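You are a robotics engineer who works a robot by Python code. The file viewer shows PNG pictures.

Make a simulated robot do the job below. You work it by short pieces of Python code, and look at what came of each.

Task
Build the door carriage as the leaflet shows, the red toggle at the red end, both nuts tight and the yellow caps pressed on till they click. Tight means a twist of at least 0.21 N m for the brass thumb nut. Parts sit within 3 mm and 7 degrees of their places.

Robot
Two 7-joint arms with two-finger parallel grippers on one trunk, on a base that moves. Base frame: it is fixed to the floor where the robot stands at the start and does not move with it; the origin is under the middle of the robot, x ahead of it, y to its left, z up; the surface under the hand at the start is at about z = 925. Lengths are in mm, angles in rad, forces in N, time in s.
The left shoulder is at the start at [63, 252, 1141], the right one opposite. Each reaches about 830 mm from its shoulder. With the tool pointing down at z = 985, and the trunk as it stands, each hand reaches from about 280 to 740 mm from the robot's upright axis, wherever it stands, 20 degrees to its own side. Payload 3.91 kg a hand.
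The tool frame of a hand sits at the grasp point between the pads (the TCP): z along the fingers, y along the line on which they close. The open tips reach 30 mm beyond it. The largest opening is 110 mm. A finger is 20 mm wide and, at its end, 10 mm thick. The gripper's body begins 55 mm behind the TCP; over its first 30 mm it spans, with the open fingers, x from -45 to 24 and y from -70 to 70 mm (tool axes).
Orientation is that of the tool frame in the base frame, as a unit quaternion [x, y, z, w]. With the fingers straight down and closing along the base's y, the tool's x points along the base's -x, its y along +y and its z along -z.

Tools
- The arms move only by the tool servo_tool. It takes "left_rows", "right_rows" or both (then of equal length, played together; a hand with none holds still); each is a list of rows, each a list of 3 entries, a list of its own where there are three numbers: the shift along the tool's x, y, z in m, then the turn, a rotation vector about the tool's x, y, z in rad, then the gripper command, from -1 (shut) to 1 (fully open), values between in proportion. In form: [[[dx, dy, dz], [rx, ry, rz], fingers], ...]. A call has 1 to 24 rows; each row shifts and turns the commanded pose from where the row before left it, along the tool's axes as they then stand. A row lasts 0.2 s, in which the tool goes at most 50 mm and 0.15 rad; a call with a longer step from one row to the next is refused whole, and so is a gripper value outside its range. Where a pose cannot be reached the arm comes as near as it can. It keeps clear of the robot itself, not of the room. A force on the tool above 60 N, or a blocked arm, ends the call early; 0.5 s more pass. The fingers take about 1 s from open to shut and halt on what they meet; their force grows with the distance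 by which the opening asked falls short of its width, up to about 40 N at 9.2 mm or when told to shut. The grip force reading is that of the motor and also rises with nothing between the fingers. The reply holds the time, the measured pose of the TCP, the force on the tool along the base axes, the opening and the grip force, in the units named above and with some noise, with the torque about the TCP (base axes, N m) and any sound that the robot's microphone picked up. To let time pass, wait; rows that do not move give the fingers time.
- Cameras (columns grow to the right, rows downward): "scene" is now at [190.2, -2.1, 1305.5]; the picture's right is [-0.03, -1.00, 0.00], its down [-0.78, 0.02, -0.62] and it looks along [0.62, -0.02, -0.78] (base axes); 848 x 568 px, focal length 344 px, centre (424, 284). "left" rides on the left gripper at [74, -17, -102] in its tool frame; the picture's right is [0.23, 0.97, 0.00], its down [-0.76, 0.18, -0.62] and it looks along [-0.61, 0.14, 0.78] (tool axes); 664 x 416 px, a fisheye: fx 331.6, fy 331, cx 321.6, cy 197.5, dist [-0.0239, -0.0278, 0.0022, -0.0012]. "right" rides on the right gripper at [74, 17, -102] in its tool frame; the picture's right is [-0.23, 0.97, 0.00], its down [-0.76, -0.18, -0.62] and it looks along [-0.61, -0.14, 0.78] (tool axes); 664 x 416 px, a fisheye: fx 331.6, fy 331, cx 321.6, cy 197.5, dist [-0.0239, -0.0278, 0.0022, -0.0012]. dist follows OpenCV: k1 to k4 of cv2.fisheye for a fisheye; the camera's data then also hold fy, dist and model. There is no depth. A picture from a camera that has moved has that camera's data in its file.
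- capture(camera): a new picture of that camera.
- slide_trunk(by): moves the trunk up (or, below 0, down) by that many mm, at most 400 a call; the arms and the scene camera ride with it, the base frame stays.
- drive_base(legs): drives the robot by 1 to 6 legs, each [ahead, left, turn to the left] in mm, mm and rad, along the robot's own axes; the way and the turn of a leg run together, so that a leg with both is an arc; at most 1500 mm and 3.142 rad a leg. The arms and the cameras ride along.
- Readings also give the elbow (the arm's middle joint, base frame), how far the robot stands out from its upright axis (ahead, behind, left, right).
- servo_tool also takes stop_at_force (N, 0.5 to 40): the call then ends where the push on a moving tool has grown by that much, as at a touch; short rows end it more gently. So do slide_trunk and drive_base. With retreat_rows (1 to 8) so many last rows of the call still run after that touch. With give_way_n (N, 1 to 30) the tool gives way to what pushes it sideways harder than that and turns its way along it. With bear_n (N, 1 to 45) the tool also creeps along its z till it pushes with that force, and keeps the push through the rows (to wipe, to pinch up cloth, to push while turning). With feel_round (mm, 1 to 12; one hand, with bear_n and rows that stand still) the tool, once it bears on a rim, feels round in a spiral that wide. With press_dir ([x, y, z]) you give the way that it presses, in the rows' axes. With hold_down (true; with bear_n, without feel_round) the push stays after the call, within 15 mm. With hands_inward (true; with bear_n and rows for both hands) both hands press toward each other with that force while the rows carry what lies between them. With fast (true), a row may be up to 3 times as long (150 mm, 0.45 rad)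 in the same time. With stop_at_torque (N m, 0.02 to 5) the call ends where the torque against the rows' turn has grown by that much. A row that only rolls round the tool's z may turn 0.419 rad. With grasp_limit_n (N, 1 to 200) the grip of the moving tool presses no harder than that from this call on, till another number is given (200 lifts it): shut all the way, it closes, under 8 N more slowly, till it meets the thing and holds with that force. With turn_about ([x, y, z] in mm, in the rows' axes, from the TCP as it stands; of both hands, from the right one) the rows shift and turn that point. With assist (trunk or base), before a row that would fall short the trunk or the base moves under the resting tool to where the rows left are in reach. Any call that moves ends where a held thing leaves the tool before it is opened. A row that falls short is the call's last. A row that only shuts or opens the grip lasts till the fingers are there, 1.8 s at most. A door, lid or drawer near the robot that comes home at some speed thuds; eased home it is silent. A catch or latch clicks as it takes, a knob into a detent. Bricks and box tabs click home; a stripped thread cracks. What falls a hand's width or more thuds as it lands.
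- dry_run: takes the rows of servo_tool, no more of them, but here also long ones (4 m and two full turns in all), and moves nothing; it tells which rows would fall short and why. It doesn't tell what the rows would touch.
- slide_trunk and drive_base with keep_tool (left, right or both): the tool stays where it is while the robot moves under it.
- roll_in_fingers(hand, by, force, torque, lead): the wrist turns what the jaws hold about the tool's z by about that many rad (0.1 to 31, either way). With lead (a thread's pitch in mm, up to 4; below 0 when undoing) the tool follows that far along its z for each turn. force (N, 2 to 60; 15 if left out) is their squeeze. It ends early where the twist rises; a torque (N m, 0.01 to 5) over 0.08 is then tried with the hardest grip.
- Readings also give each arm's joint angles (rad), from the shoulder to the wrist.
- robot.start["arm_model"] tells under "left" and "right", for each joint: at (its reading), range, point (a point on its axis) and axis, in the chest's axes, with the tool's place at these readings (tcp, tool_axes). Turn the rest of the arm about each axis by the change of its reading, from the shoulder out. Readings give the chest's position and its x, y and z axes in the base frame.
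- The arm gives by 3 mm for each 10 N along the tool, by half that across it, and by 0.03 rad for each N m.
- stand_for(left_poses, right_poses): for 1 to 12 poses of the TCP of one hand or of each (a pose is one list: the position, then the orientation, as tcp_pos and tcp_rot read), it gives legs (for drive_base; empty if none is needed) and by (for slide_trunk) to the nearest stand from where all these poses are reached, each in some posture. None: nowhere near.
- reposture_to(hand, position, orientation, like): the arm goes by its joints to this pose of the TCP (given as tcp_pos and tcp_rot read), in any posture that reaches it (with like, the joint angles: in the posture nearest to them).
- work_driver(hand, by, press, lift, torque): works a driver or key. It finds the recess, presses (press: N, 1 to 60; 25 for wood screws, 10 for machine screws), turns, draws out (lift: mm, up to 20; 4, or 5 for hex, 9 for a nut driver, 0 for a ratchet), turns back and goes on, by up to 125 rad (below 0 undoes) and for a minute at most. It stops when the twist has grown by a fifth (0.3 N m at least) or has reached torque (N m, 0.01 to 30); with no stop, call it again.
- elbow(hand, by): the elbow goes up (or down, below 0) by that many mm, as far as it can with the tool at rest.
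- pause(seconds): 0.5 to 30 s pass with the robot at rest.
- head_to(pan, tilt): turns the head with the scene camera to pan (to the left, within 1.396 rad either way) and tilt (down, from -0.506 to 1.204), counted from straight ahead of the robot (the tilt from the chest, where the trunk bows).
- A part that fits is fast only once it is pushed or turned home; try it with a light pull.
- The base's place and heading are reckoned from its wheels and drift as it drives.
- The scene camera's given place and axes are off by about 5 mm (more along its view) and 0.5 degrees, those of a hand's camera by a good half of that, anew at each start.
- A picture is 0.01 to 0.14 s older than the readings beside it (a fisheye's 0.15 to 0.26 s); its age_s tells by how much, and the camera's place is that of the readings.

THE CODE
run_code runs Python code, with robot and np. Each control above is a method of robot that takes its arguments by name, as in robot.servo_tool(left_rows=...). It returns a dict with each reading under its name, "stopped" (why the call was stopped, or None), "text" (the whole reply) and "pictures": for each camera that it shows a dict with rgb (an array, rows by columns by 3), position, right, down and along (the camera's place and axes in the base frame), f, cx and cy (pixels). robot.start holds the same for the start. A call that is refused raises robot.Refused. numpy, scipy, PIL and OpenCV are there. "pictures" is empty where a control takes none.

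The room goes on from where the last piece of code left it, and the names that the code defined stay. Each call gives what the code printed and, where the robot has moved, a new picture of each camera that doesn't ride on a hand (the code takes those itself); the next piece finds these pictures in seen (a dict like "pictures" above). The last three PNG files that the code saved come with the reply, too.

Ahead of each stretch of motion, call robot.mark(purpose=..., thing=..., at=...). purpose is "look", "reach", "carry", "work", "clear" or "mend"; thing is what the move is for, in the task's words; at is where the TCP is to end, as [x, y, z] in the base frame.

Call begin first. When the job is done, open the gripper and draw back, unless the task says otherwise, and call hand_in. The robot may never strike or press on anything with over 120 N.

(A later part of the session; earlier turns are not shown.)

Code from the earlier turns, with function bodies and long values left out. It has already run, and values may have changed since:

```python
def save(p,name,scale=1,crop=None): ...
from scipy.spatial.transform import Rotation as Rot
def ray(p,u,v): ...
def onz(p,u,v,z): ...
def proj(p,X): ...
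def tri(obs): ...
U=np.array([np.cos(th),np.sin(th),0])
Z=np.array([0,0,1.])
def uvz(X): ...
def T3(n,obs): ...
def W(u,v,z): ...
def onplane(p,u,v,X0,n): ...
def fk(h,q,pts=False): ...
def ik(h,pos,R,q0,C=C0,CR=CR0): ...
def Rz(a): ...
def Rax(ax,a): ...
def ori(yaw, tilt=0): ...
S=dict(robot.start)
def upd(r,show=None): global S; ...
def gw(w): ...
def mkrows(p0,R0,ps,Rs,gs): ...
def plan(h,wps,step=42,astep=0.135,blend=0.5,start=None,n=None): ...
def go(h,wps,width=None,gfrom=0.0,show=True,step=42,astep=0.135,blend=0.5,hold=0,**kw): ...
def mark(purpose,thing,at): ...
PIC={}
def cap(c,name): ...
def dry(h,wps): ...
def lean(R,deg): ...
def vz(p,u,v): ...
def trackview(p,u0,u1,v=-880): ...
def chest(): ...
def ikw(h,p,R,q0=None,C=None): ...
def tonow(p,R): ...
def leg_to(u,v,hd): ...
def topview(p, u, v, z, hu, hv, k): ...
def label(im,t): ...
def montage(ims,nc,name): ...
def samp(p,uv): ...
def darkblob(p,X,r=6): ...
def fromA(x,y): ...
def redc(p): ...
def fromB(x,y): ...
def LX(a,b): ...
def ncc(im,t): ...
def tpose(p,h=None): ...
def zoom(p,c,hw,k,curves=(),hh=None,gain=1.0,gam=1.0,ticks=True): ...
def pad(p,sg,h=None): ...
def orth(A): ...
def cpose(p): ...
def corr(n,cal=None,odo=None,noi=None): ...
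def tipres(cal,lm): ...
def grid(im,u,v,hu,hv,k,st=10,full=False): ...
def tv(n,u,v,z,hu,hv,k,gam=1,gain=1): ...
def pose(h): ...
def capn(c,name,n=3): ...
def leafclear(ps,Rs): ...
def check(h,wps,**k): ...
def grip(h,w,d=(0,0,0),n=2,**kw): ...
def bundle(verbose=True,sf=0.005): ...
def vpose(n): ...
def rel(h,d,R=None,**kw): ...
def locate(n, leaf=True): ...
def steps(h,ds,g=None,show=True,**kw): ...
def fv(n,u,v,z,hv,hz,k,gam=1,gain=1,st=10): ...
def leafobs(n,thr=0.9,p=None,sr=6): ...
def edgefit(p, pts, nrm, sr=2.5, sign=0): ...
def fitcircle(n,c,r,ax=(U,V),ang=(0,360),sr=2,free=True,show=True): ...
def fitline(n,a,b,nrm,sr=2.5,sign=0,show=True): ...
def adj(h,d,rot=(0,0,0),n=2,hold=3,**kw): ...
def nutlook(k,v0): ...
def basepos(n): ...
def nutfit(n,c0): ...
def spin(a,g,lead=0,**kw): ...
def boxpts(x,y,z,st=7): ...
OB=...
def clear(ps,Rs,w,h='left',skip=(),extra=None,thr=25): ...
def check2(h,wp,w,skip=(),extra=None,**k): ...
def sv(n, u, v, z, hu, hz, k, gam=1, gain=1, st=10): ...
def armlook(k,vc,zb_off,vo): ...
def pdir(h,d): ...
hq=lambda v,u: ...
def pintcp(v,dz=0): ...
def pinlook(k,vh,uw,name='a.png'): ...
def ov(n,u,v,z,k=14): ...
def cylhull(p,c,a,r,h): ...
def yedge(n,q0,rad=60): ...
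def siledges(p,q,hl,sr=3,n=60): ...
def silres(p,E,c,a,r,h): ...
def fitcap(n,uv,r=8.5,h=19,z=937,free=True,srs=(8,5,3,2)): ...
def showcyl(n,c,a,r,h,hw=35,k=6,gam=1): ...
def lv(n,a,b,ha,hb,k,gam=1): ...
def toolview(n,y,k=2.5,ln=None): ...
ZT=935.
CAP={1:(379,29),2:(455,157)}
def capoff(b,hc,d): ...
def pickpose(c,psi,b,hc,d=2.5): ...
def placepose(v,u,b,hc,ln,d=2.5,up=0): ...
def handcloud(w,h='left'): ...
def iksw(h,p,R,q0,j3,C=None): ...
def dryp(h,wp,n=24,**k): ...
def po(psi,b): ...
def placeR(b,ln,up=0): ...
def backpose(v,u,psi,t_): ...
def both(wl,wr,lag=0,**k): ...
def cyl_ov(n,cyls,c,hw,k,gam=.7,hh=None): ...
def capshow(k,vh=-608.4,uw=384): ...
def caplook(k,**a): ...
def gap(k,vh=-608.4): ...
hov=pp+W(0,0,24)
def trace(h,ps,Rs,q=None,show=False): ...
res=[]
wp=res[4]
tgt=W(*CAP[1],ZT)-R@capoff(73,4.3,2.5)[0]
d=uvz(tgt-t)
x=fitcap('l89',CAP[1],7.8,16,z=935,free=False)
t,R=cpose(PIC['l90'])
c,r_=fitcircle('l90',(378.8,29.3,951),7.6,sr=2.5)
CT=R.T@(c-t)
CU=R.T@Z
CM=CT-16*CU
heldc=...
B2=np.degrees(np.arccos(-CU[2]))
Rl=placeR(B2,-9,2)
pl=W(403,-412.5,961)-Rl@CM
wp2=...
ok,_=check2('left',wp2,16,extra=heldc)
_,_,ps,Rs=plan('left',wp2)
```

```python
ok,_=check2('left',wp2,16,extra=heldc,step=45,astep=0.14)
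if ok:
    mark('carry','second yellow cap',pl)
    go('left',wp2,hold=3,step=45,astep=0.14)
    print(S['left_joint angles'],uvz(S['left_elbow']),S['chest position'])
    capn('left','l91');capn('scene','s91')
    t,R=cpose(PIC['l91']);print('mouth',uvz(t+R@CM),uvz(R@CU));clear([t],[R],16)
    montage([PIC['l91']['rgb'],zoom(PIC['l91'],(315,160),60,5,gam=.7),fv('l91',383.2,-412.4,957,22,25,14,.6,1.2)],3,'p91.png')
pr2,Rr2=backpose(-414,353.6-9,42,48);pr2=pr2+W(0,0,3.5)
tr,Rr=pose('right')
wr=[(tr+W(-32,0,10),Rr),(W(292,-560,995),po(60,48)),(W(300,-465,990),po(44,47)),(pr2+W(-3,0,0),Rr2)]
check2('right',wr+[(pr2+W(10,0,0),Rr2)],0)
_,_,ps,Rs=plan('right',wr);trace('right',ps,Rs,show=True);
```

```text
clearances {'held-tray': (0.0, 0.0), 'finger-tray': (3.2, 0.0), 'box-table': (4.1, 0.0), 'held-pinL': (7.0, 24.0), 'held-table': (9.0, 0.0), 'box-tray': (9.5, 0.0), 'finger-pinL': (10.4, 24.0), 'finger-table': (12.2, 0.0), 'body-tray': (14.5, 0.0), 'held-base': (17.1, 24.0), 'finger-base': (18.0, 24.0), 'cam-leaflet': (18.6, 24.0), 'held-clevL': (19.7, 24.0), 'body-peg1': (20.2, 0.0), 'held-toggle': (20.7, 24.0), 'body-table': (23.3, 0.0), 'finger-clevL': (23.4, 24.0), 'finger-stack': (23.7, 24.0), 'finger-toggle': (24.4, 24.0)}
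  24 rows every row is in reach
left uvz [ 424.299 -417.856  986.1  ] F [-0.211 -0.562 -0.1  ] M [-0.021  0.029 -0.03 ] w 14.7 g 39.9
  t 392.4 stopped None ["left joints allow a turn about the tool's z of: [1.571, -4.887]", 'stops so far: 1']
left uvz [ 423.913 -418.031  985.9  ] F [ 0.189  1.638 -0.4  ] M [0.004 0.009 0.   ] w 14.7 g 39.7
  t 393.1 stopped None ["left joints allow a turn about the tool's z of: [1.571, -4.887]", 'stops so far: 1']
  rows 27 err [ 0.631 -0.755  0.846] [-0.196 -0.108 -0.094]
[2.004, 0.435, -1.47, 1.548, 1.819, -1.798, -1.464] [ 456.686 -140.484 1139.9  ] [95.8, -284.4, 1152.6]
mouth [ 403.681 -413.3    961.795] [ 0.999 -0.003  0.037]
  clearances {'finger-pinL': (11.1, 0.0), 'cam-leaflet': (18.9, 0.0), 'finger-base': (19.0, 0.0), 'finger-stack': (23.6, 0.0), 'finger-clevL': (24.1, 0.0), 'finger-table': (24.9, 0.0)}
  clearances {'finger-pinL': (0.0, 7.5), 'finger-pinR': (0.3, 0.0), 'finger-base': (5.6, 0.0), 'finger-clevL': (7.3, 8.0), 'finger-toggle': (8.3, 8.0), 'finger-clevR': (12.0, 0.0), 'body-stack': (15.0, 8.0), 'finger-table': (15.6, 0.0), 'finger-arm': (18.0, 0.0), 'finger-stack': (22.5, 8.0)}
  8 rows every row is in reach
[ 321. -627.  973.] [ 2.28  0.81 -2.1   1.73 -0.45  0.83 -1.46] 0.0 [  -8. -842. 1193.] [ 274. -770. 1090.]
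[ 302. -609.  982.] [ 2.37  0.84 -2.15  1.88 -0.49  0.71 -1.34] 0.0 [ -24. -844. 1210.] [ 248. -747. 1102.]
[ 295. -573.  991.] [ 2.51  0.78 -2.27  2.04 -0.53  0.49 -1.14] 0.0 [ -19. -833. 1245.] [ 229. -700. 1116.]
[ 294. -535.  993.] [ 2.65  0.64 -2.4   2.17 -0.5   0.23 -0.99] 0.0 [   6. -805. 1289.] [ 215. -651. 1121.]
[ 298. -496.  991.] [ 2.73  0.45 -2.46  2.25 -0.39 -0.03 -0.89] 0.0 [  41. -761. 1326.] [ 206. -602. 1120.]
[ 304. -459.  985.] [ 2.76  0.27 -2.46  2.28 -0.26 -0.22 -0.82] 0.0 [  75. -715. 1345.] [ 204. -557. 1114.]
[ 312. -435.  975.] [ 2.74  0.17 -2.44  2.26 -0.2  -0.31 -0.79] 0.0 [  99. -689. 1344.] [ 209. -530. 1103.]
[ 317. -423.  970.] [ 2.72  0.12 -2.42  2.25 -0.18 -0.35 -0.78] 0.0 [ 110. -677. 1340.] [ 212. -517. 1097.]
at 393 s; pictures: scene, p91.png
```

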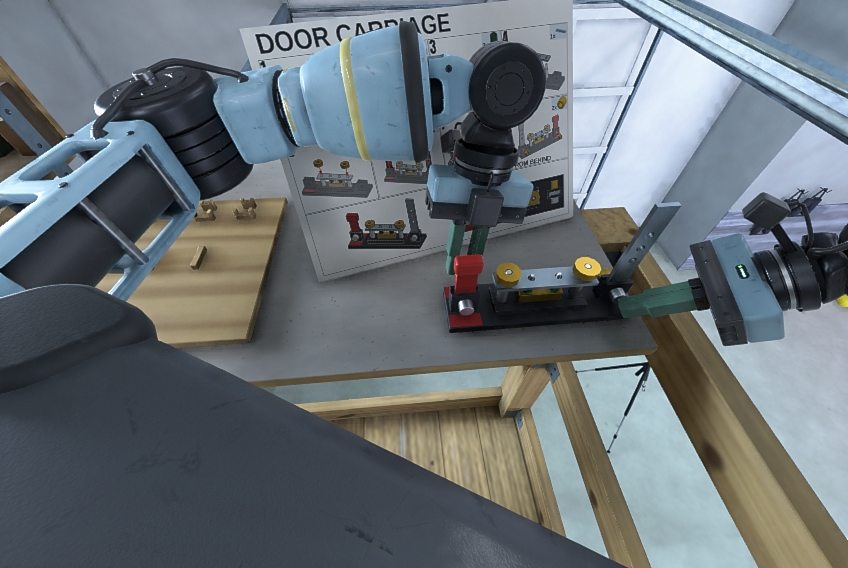

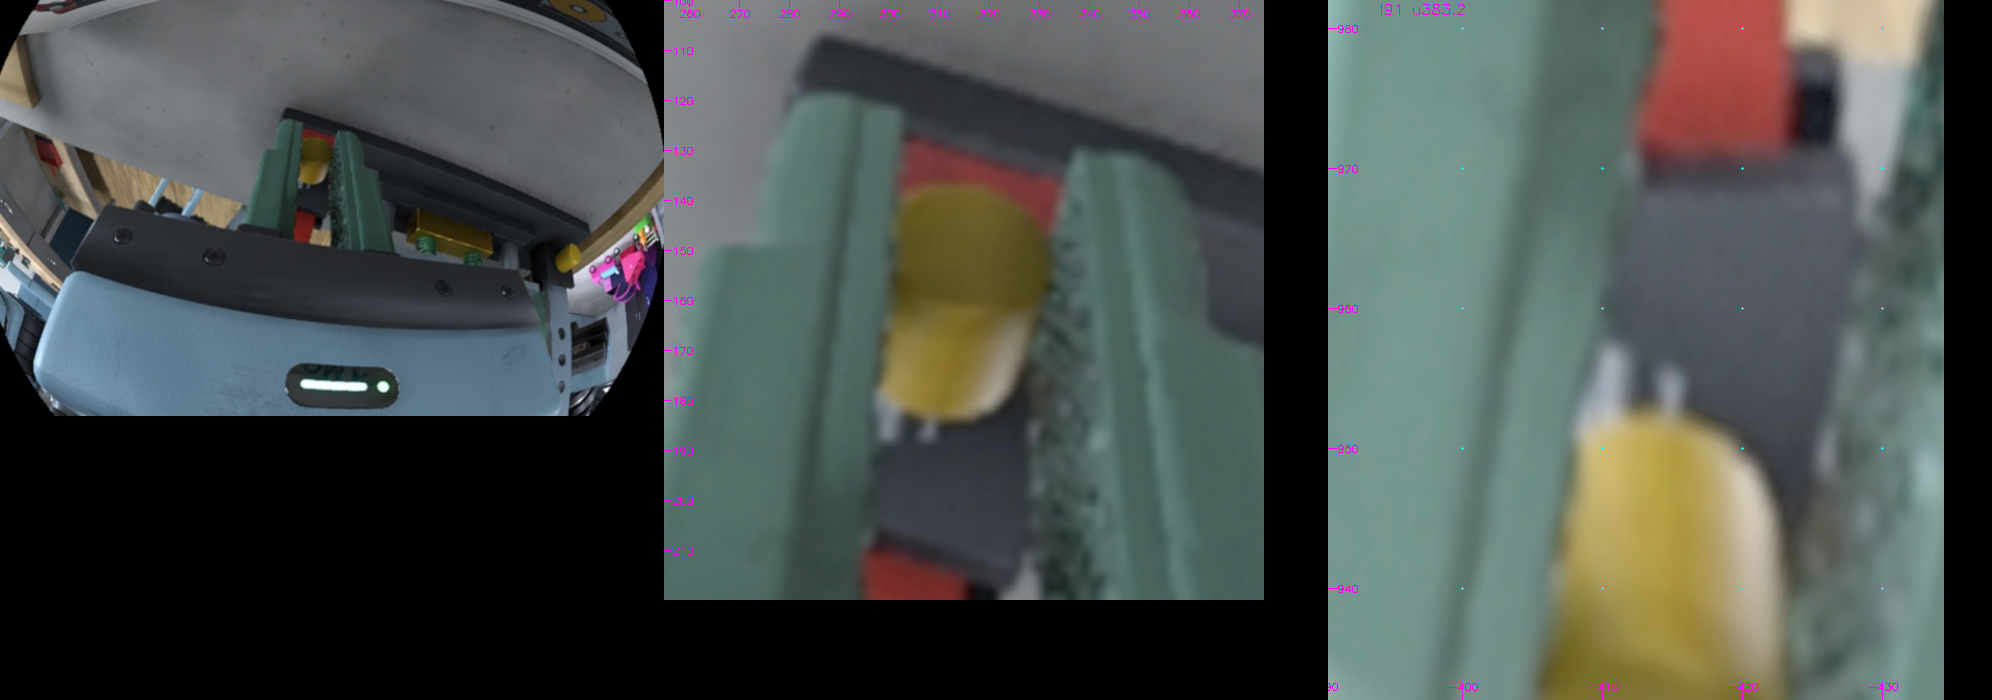

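```python
X,e=tri([(corr('s4'),484,250),(corr('s6'),456,270)]);print('hanger',uvz(X),e)
wr=[(tr+W(-20,6,20),po(67,45)),(W(306,-565,1000),po(50,40)),(W(306,-465,992),po(43,45)),(pr2+W(-3,0,0),Rr2)]
check2('right',wr+[(pr2+W(10,0,0),Rr2)],0,step=30,astep=0.1)
_,_,ps,Rs=plan('right',wr,step=30,astep=0.1);trace('right',ps,Rs,show=True);
clear(ps[1:],Rs[1:],0,'right')
montage([zoom(PIC['s6'],(390,310),130,3.5,hh=110,curves=[([W(-110,-850,z_) for z_ in(1100,1300)],(255,0,0))]),zoom(PIC['s4'],(470,240),130,3.5,hh=110,curves=[([W(-110,-850,z_) for z_ in(1100,1300)],(255,0,0))])],2,'h.png')
```

```text
hanger [ -62.142 -674.415 1302.943] [0.2, 0.2]
  clearances {'finger-pinL': (0.0, 11.5), 'finger-pinR': (0.3, 0.0), 'finger-base': (5.6, 0.0), 'finger-clevL': (7.3, 12.0), 'finger-toggle': (8.3, 12.0), 'finger-clevR': (12.0, 0.0), 'body-stack': (15.0, 12.0), 'finger-table': (15.6, 0.0), 'finger-arm': (18.0, 0.0), 'body-arm': (21.2, 5.2), 'finger-stack': (21.9, 9.4)}
  12 rows every row is in reach
[ 330. -628.  973.] [ 2.3   0.77 -2.11  1.71 -0.46  0.82 -1.43] 0.0 [   1. -838. 1199.] [ 282. -767. 1094.]
[ 320. -624.  983.] [ 2.4   0.78 -2.18  1.8  -0.52  0.75 -1.3 ] 0.0 [  -8. -836. 1222.] [ 268. -752. 1114.]
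[ 314. -612.  990.] [ 2.5   0.76 -2.26  1.9  -0.56  0.65 -1.16] 0.0 [ -12. -830. 1245.] [ 255. -731. 1127.]
[ 311. -595.  994.] [ 2.6   0.72 -2.34  1.99 -0.58  0.51 -1.02] 0.0 [  -8. -819. 1270.] [ 244. -705. 1134.]
[ 308. -577.  997.] [ 2.7   0.63 -2.43  2.07 -0.58  0.38 -0.88] 0.0 [   1. -801. 1301.] [ 234. -678. 1141.]
[ 306. -555.  999.] [ 2.77  0.54 -2.49  2.13 -0.55  0.24 -0.78] 0.0 [  13. -777. 1327.] [ 226. -650. 1143.]
[ 306. -529.  997.] [ 2.8   0.45 -2.51  2.18 -0.52  0.1  -0.72] 0.0 [  30. -756. 1342.] [ 220. -622. 1139.]
[ 306. -501.  995.] [ 2.82  0.35 -2.51  2.23 -0.46 -0.03 -0.67] 0.0 [  48. -732. 1354.] [ 215. -594. 1133.]
[ 307. -474.  992.] [ 2.83  0.26 -2.5   2.26 -0.4  -0.15 -0.64] 0.0 [  66. -706. 1362.] [ 210. -566. 1127.]
[ 311. -448.  983.] [ 2.81  0.17 -2.48  2.26 -0.36 -0.26 -0.62] 0.0 [  87. -683. 1360.] [ 210. -541. 1114.]
[ 315. -431.  974.] [ 2.78  0.11 -2.47  2.25 -0.33 -0.33 -0.61] 0.0 [ 103. -669. 1354.] [ 211. -525. 1103.]
[ 317. -423.  970.] [ 2.76  0.08 -2.46  2.25 -0.32 -0.37 -0.61] 0.0 [ 111. -662. 1350.] [ 212. -517. 1097.]
  clearances {'finger-base': (8.3, 10.0), 'finger-pinL': (8.4, 10.0), 'finger-table': (16.0, 10.0), 'finger-pinR': (16.1, 0.0), 'finger-clevL': (20.3, 10.0), 'body-arm': (21.2, 3.3), 'finger-toggle': (21.3, 10.0), 'finger-stack': (22.3, 7.7)}
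at 393 s; pictures: scene, h.png
```

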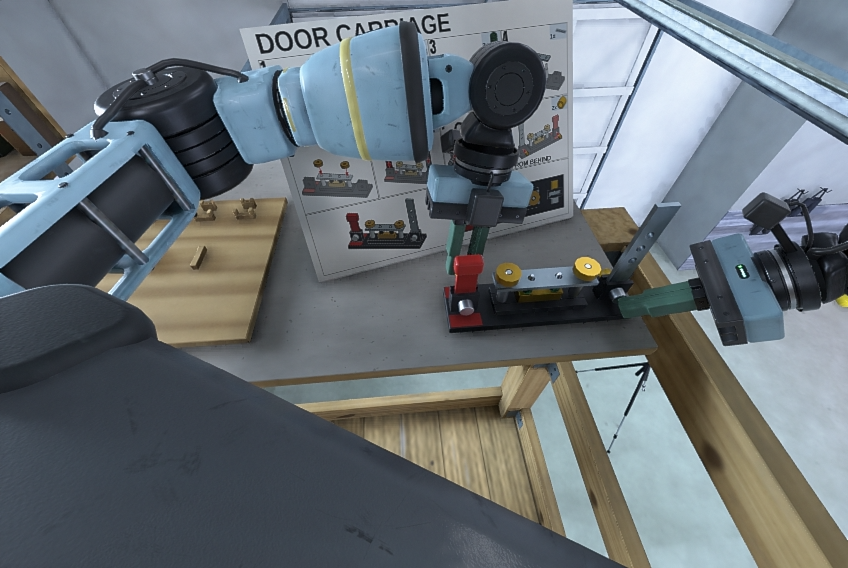

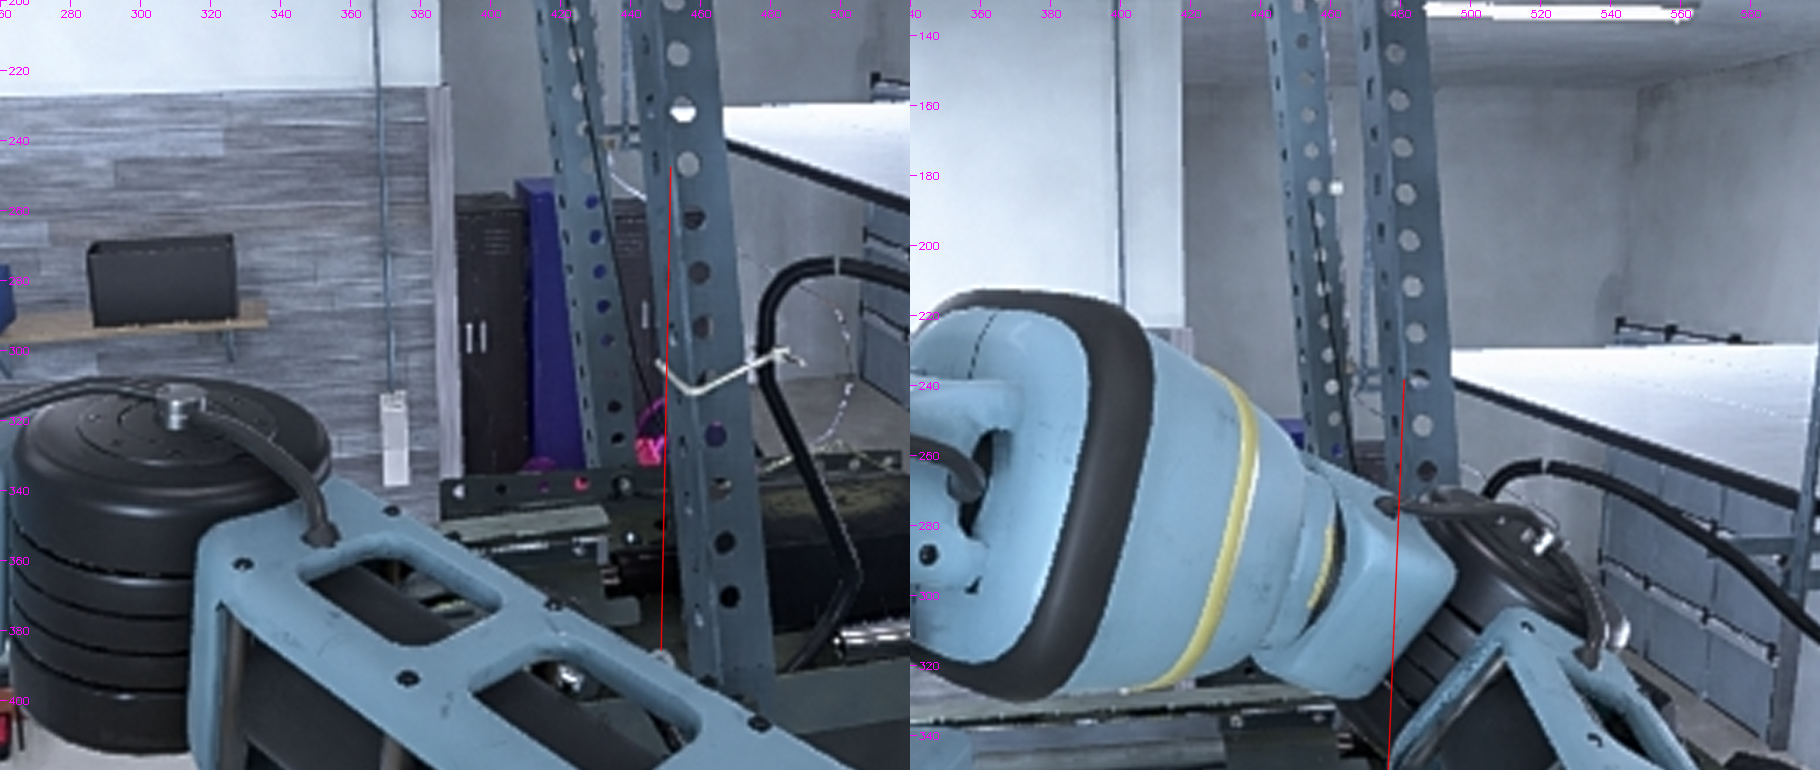

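```python
mark('reach','pin head at the red end',pr2+W(7,0,0))
go('right',wr,step=30,astep=0.1,hold=3);print(uvz(S['right_elbow']),S['right_joint angles'])
capn('right','r92');capn('scene','s92')
tl,Rl_=pose('left');print(uvz(tl+Rl_@CM));cy=[(W(365.6,-412.4,952.4),-U,8.8,12),(W(383.3,-412.4,952.4),U,4,12.3),(tl+Rl_@CM,Rl_@CU,8,16)]
montage([cyl_ov('r92',cy,W(378,-412,958),90,7,hh=60),PIC['r92']['rgb']],1,'p92.png')
```

```text
right uvz [ 319.37  -419.283  967.6  ] F [-0.058  0.129 -0.1  ] M [-0.039 -0.018 -0.01 ] w 0.0 g 28.9
  t 396.2 stopped None ["right joints allow a turn about the tool's z of: [6.283, -2.793]", 'stops so far: 1']
  rows 15 err [ 0.008  1.95  -1.544] [0.04  0.078 0.019]
[ 114.761 -645.506 1359.1  ] [2.787, 0.024, -2.492, 2.238, -0.431, -0.387, -0.459]
[ 403.701 -413.229  961.811]
at 396 s; pictures: scene, p92.png
```

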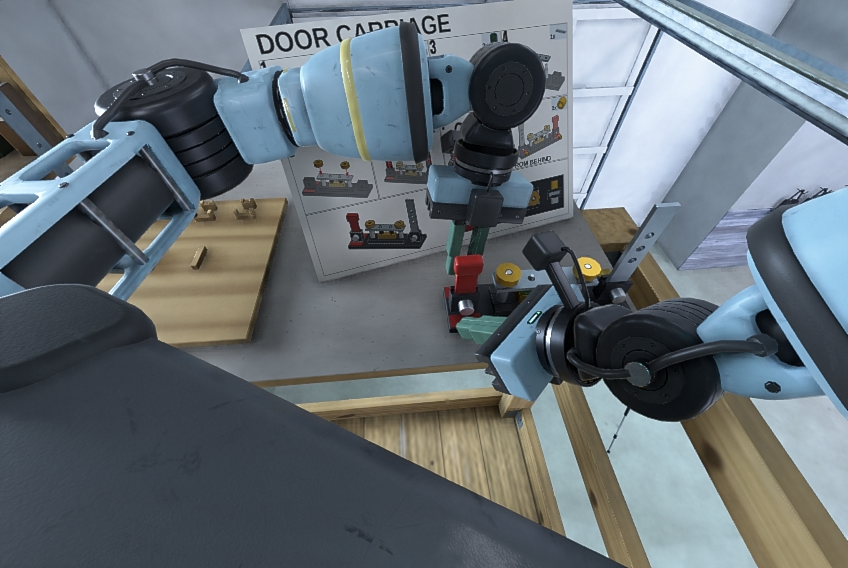

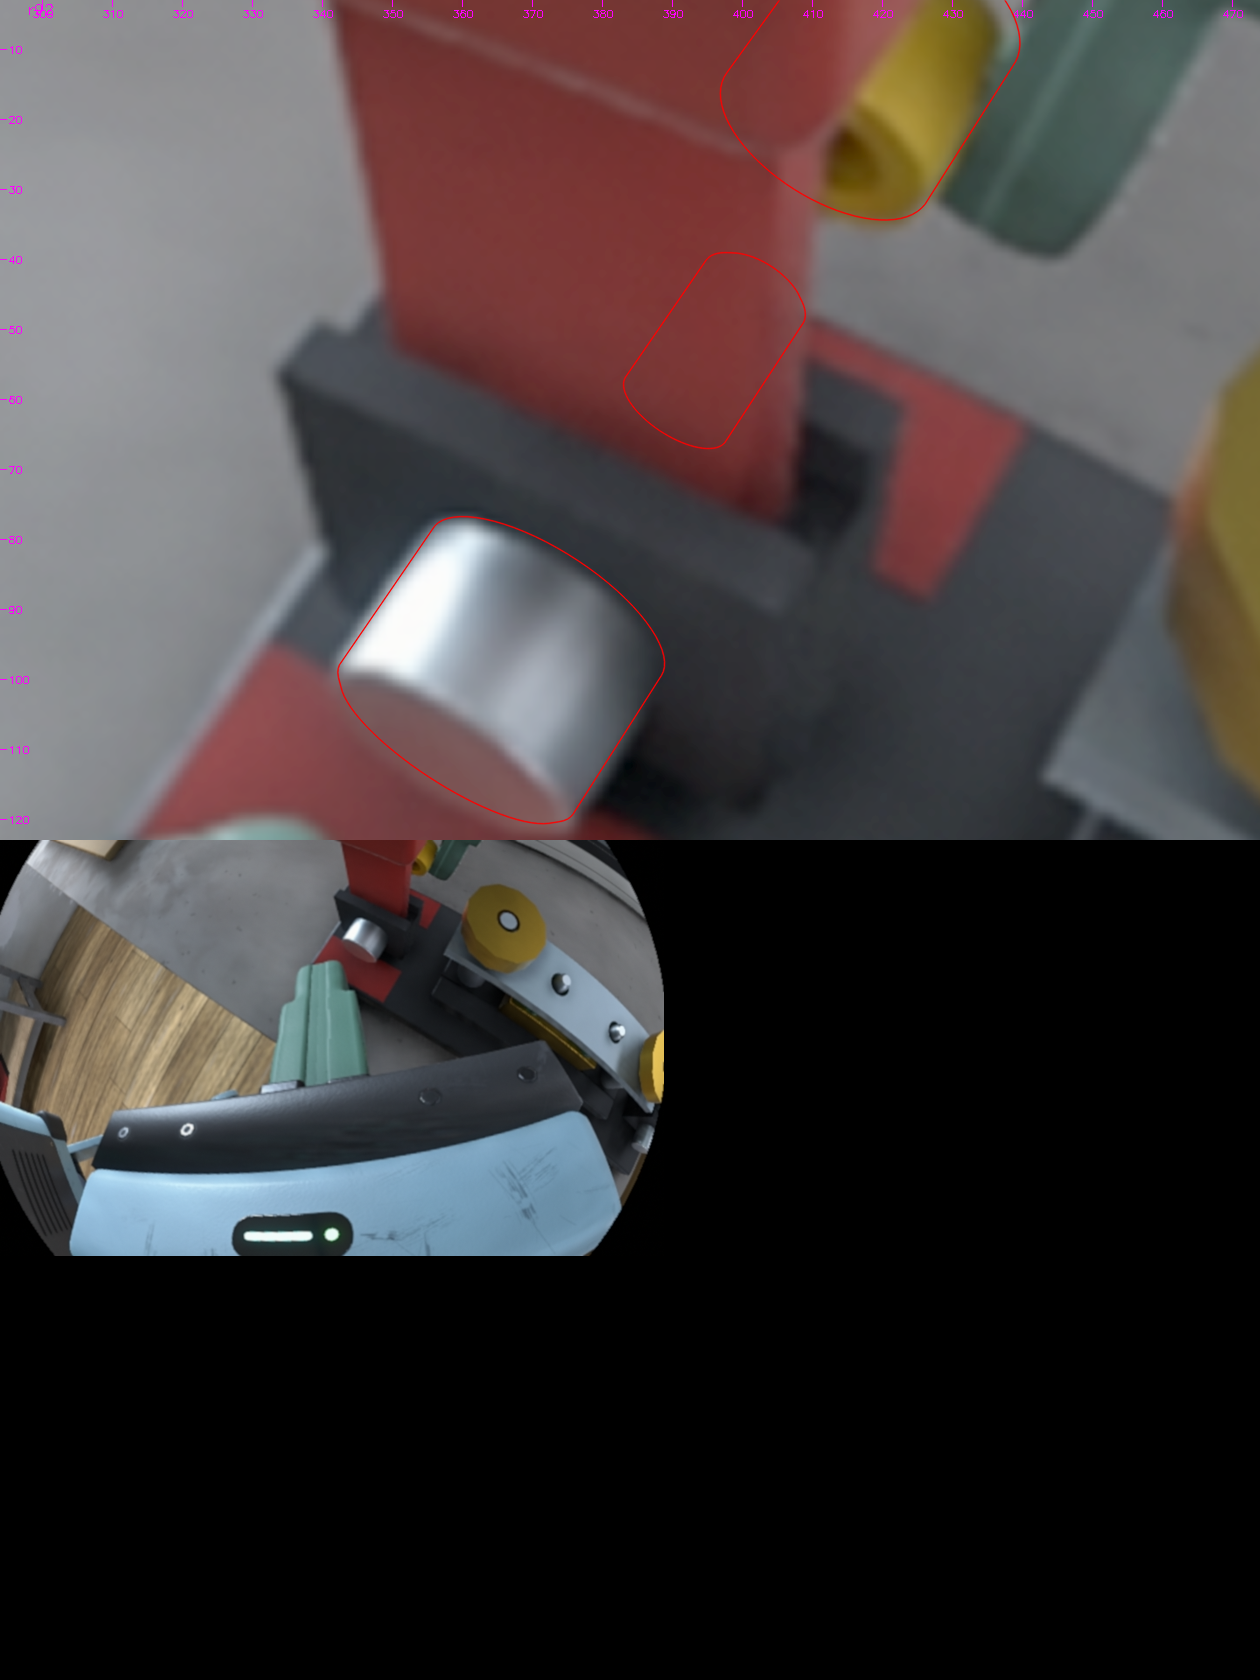

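```python
t,R=pose('right');d=uvz(pr2-t);print(d)
steps('right',[(3,d[1],d[2]*.5),(3,0,0)]+[(1,0,0)]*10,stop_at_force=3)
Rl=placeR(B2,-9,1.0);pl=W(399.5,-412.6,953.3)-Rl@CM
mark('carry','second yellow cap',pl)
tl,Rl_=pose('left');d=uvz(pl-tl);rot=np.degrees(uvz(Rot.from_matrix(Rl@Rl_.T).as_rotvec()));print(d,rot);clear([pl],[Rl],16)
adj('left',d,rot,n=2,hold=3,stop_at_force=3)
caplook('93',vh=-412.4,uw=383.3)
```

```text
[ 2.992 -1.95   1.544]
right uvz [ 328.4   -423.964  968.7  ] F [-1.017  0.703 -0.5  ] M [-0.028  0.011  0.03 ] w 0.0 g 29.4
  t 398.2 stopped stopped in row 8 (right hand): the force on the tool changed by as much as was asked; the commanded pose now lies on the row's line, as far along as the tool got ["right joints allow a turn about the tool's z of: [6.283, -2.793]", 'stops so far: 1', "stopped in row 8 (right hand): the force on the tool changed by as much as was asked; the commanded pose now lies on the row's line, as far along as the tool got"]
  at [ 327.053 -424.049  969.316] moved [10.031 -3.318  1.352]
[-3.691  0.617 -9.084] [0.203 1.11  0.235]
  clearances {'finger-pinL': (6.8, 0.0), 'finger-base': (9.7, 0.0), 'cam-leaflet': (14.7, 0.0), 'finger-table': (15.9, 0.0), 'box-toggle': (19.6, 0.0), 'finger-clevL': (19.8, 0.0), 'finger-toggle': (20.8, 0.0), 'finger-stack': (21.3, 0.0)}
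left uvz [ 422.064 -417.548  975.8  ] F [-0.292  0.644  0.8  ] M [ 0.015 -0.016 -0.06 ] w 14.7 g 39.5
  t 399.4 stopped None ["left joints allow a turn about the tool's z of: [1.571, -4.887]", 'stops so far: 1']
mouth by left [ 400.248 -413.67   952.629] [1.    0.007 0.018]
at 399 s; pictures: scene, p93.png
```

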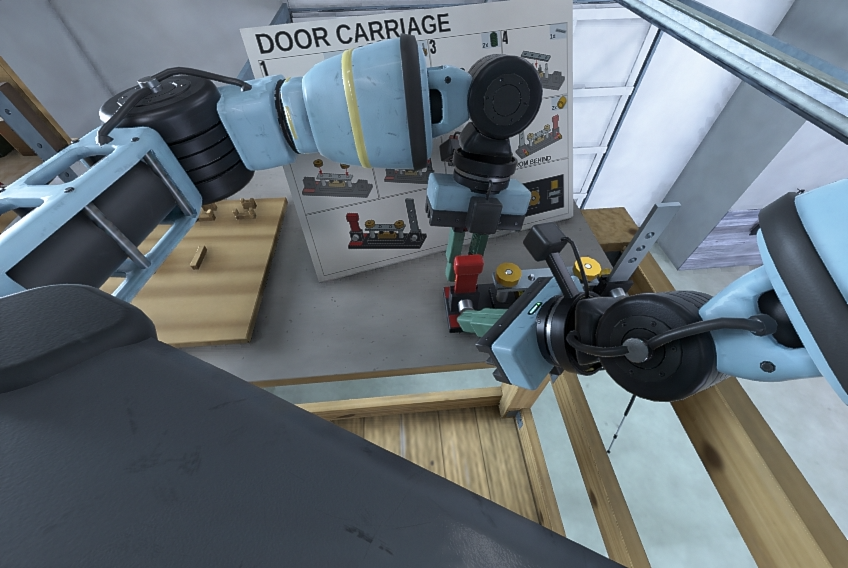

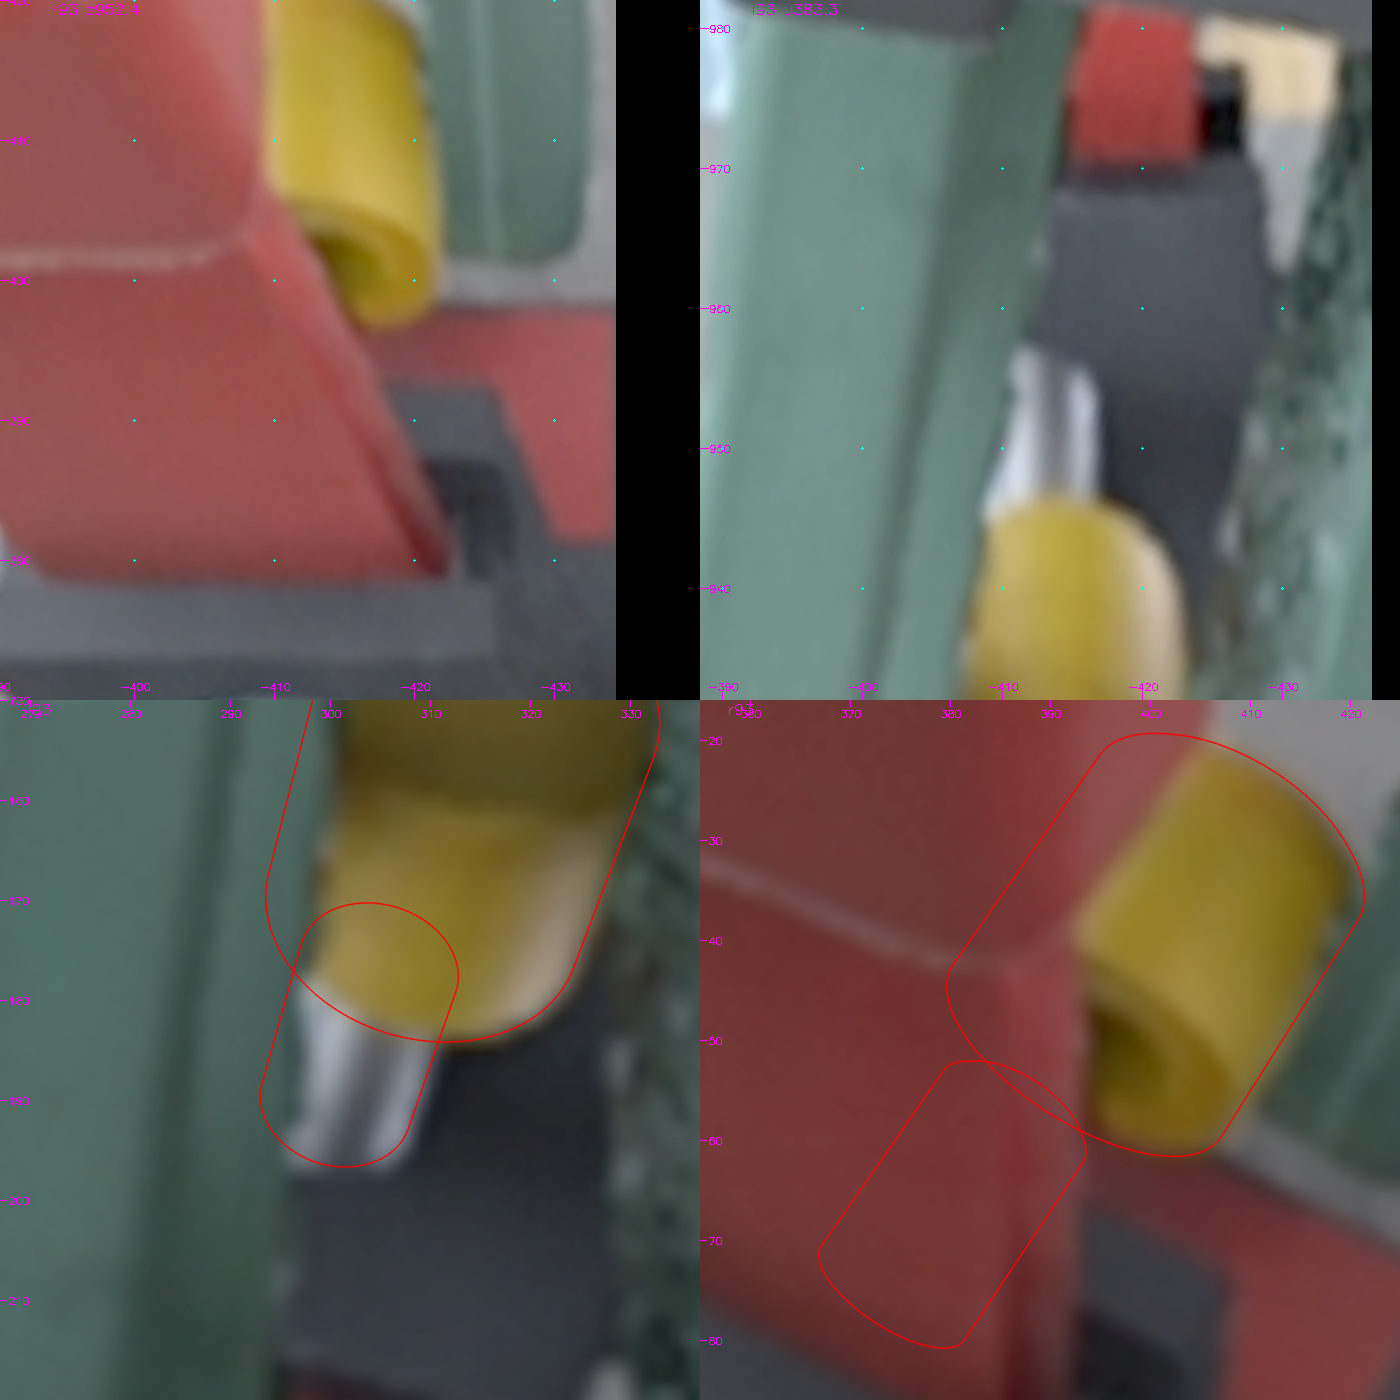

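```python
plh=W(383.5,-412.6,952.6)-Rl@CM
mark('work','second yellow cap',plh)
r=steps('left',[(-1.5,0.8,0)]+[(-1.5,0,0)]*15,stop_at_force=6)
r=upd(robot.pause(seconds=0.5),['left','right']);print(uvz(S['left_mean force']),uvz(S['right_mean force']))
caplook('94',vh=-412.4,uw=383.3)
montage([tv('r93',378,-412.4,952.4,38,25,10,.6,1.2),tv('r94',378,-412.4,952.4,38,25,10,.6,1.2)],2,'q94.png')
```

```text
left uvz [ 405.165 -415.889  975.8  ] F [ 1.733  0.63  -0.6  ] M [ 0.007 -0.067 -0.02 ] w 14.7 g 40.3
  t 402.8 stopped stopped in row 14 (left hand): the force on the tool changed by as much as was asked; the commanded pose now lies on the row's line, as far along as the tool got ["left joints allow a turn about the tool's z of: [1.571, -4.887]", 'heard: snap', 'stops so far: 1', "stopped in row 14 (left hand): the force on the tool changed by as much as was asked; the commanded pose now lies on the row's line, as far along as the tool got"]
  at [ 405.34  -416.921  975.582] moved [-16.034   0.249   0.352]
left uvz [ 405.165 -415.889  975.8  ] F [ 1.626 -0.505 -1.5  ] M [-0.002 -0.063  0.03 ] w 14.7 g 39.7
right uvz [ 327.23  -423.097  970.4  ] F [-0.913  0.13   0.5  ] M [ 0.002 -0.022  0.05 ] w 0.0 g 29.5
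  t 403.3 stopped None ['stops so far: 1']
[ 1.333 -0.235 -0.81 ] [-1.066  0.262  0.52 ]
mouth by left [ 384.231 -413.427  952.966] [1.    0.008 0.019]
at 403 s; pictures: scene, p94.png, q94.png
```

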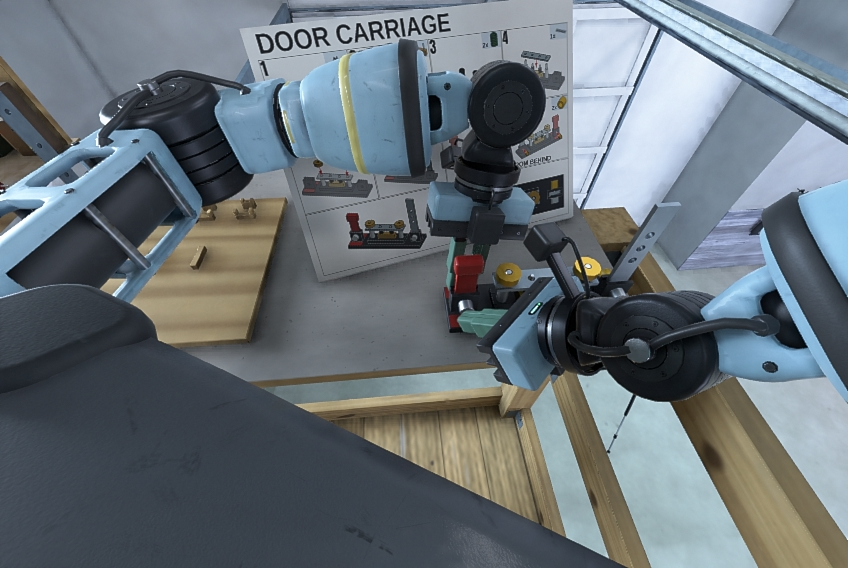

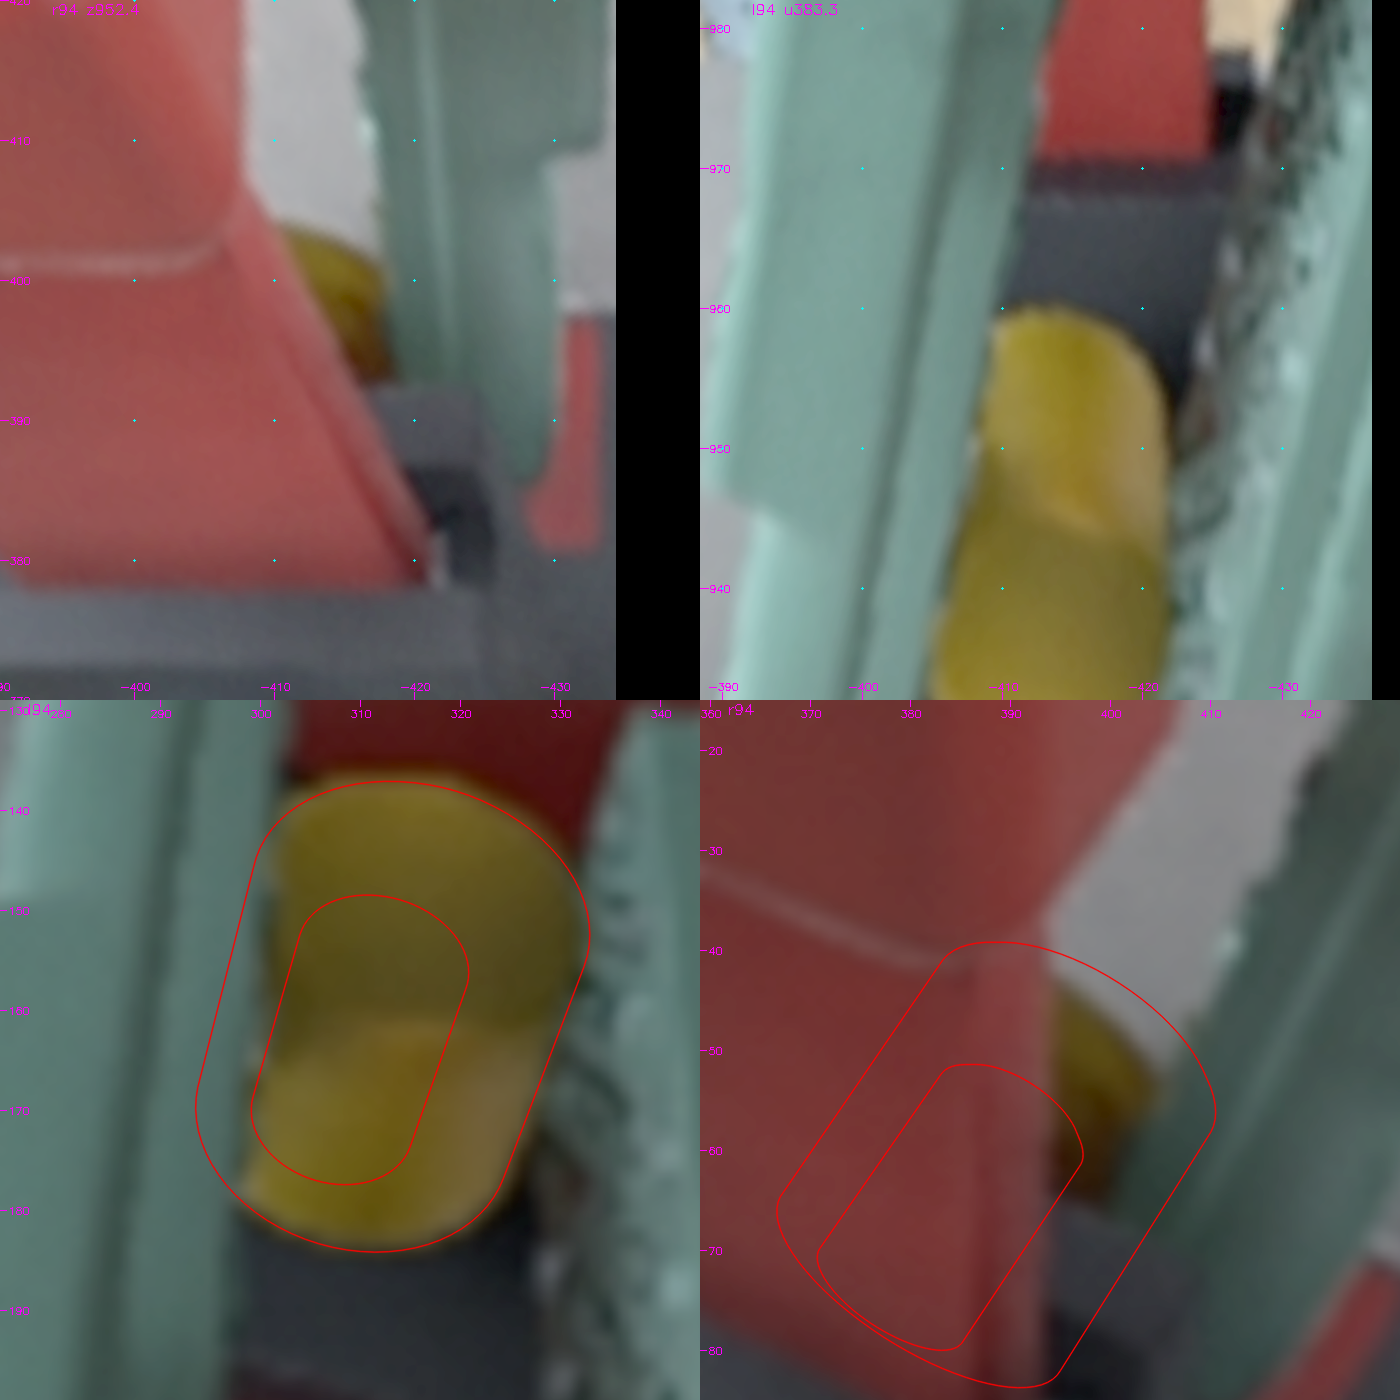

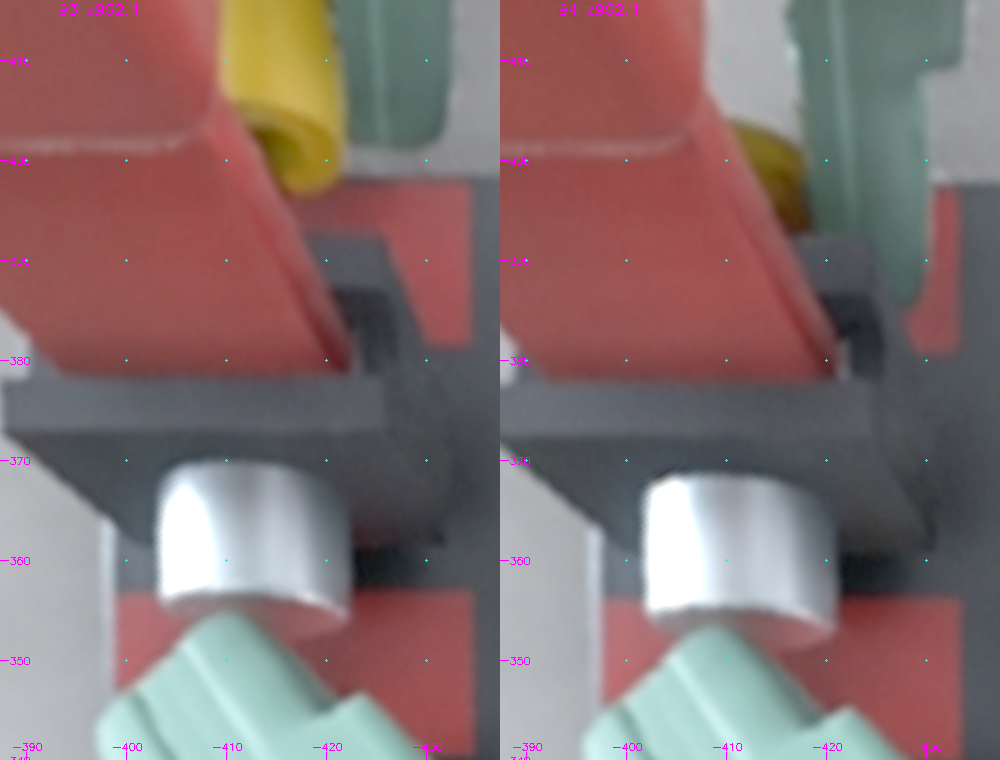

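```python
mark('work','second yellow cap',plh+W(1,0,0))
r=steps('left',[(1.0,0,0)]*6+[(0,0,0)]*3,stop_at_force=5)
r=upd(robot.pause(seconds=0.5),['left','right']);print(uvz(S['left_mean force']),uvz(S['right_mean force']))
capn('right','r95');capn('left','l95')
montage([tv('r94',378,-412.4,952.4,32,22,11,.6,1.2),tv('r95',378,-412.4,952.4,32,22,11,.6,1.2),zoom(PIC['l94'],(312,175),30,8,gam=.6,hh=44),zoom(PIC['l95'],(312,175),30,8,gam=.6,hh=44)],4,'p95.png')
```

```text
left uvz [ 407.494 -416.231  976.3  ] F [-0.198  0.609 -0.7  ] M [ 0.011  0.028 -0.05 ] w 14.7 g 40.1
  t 404.9 stopped stopped in row 5 (left hand): the force on the tool changed by as much as was asked; the commanded pose now lies on the row's line, as far along as the tool got ["left joints allow a turn about the tool's z of: [1.571, -4.887]", 'stops so far: 1', "stopped in row 5 (left hand): the force on the tool changed by as much as was asked; the commanded pose now lies on the row's line, as far along as the tool got"]
  at [ 404.515 -416.312  973.729] moved [-0.834  0.634 -1.844]
left uvz [ 407.494 -416.231  976.3  ] F [-0.737  0.598 -0.8  ] M [-0.012  0.026  0.01 ] w 14.7 g 40.2
right uvz [ 327.453 -423.074  970.2  ] F [ 0.409 -0.902  0.2  ] M [0.001 0.032 0.04 ] w 0.0 g 29.5
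  t 405.4 stopped None ['stops so far: 1']
[-0.841  0.178 -0.43 ] [-0.019 -0.164 -0.16 ]
at 405 s; pictures: scene, p95.png
```

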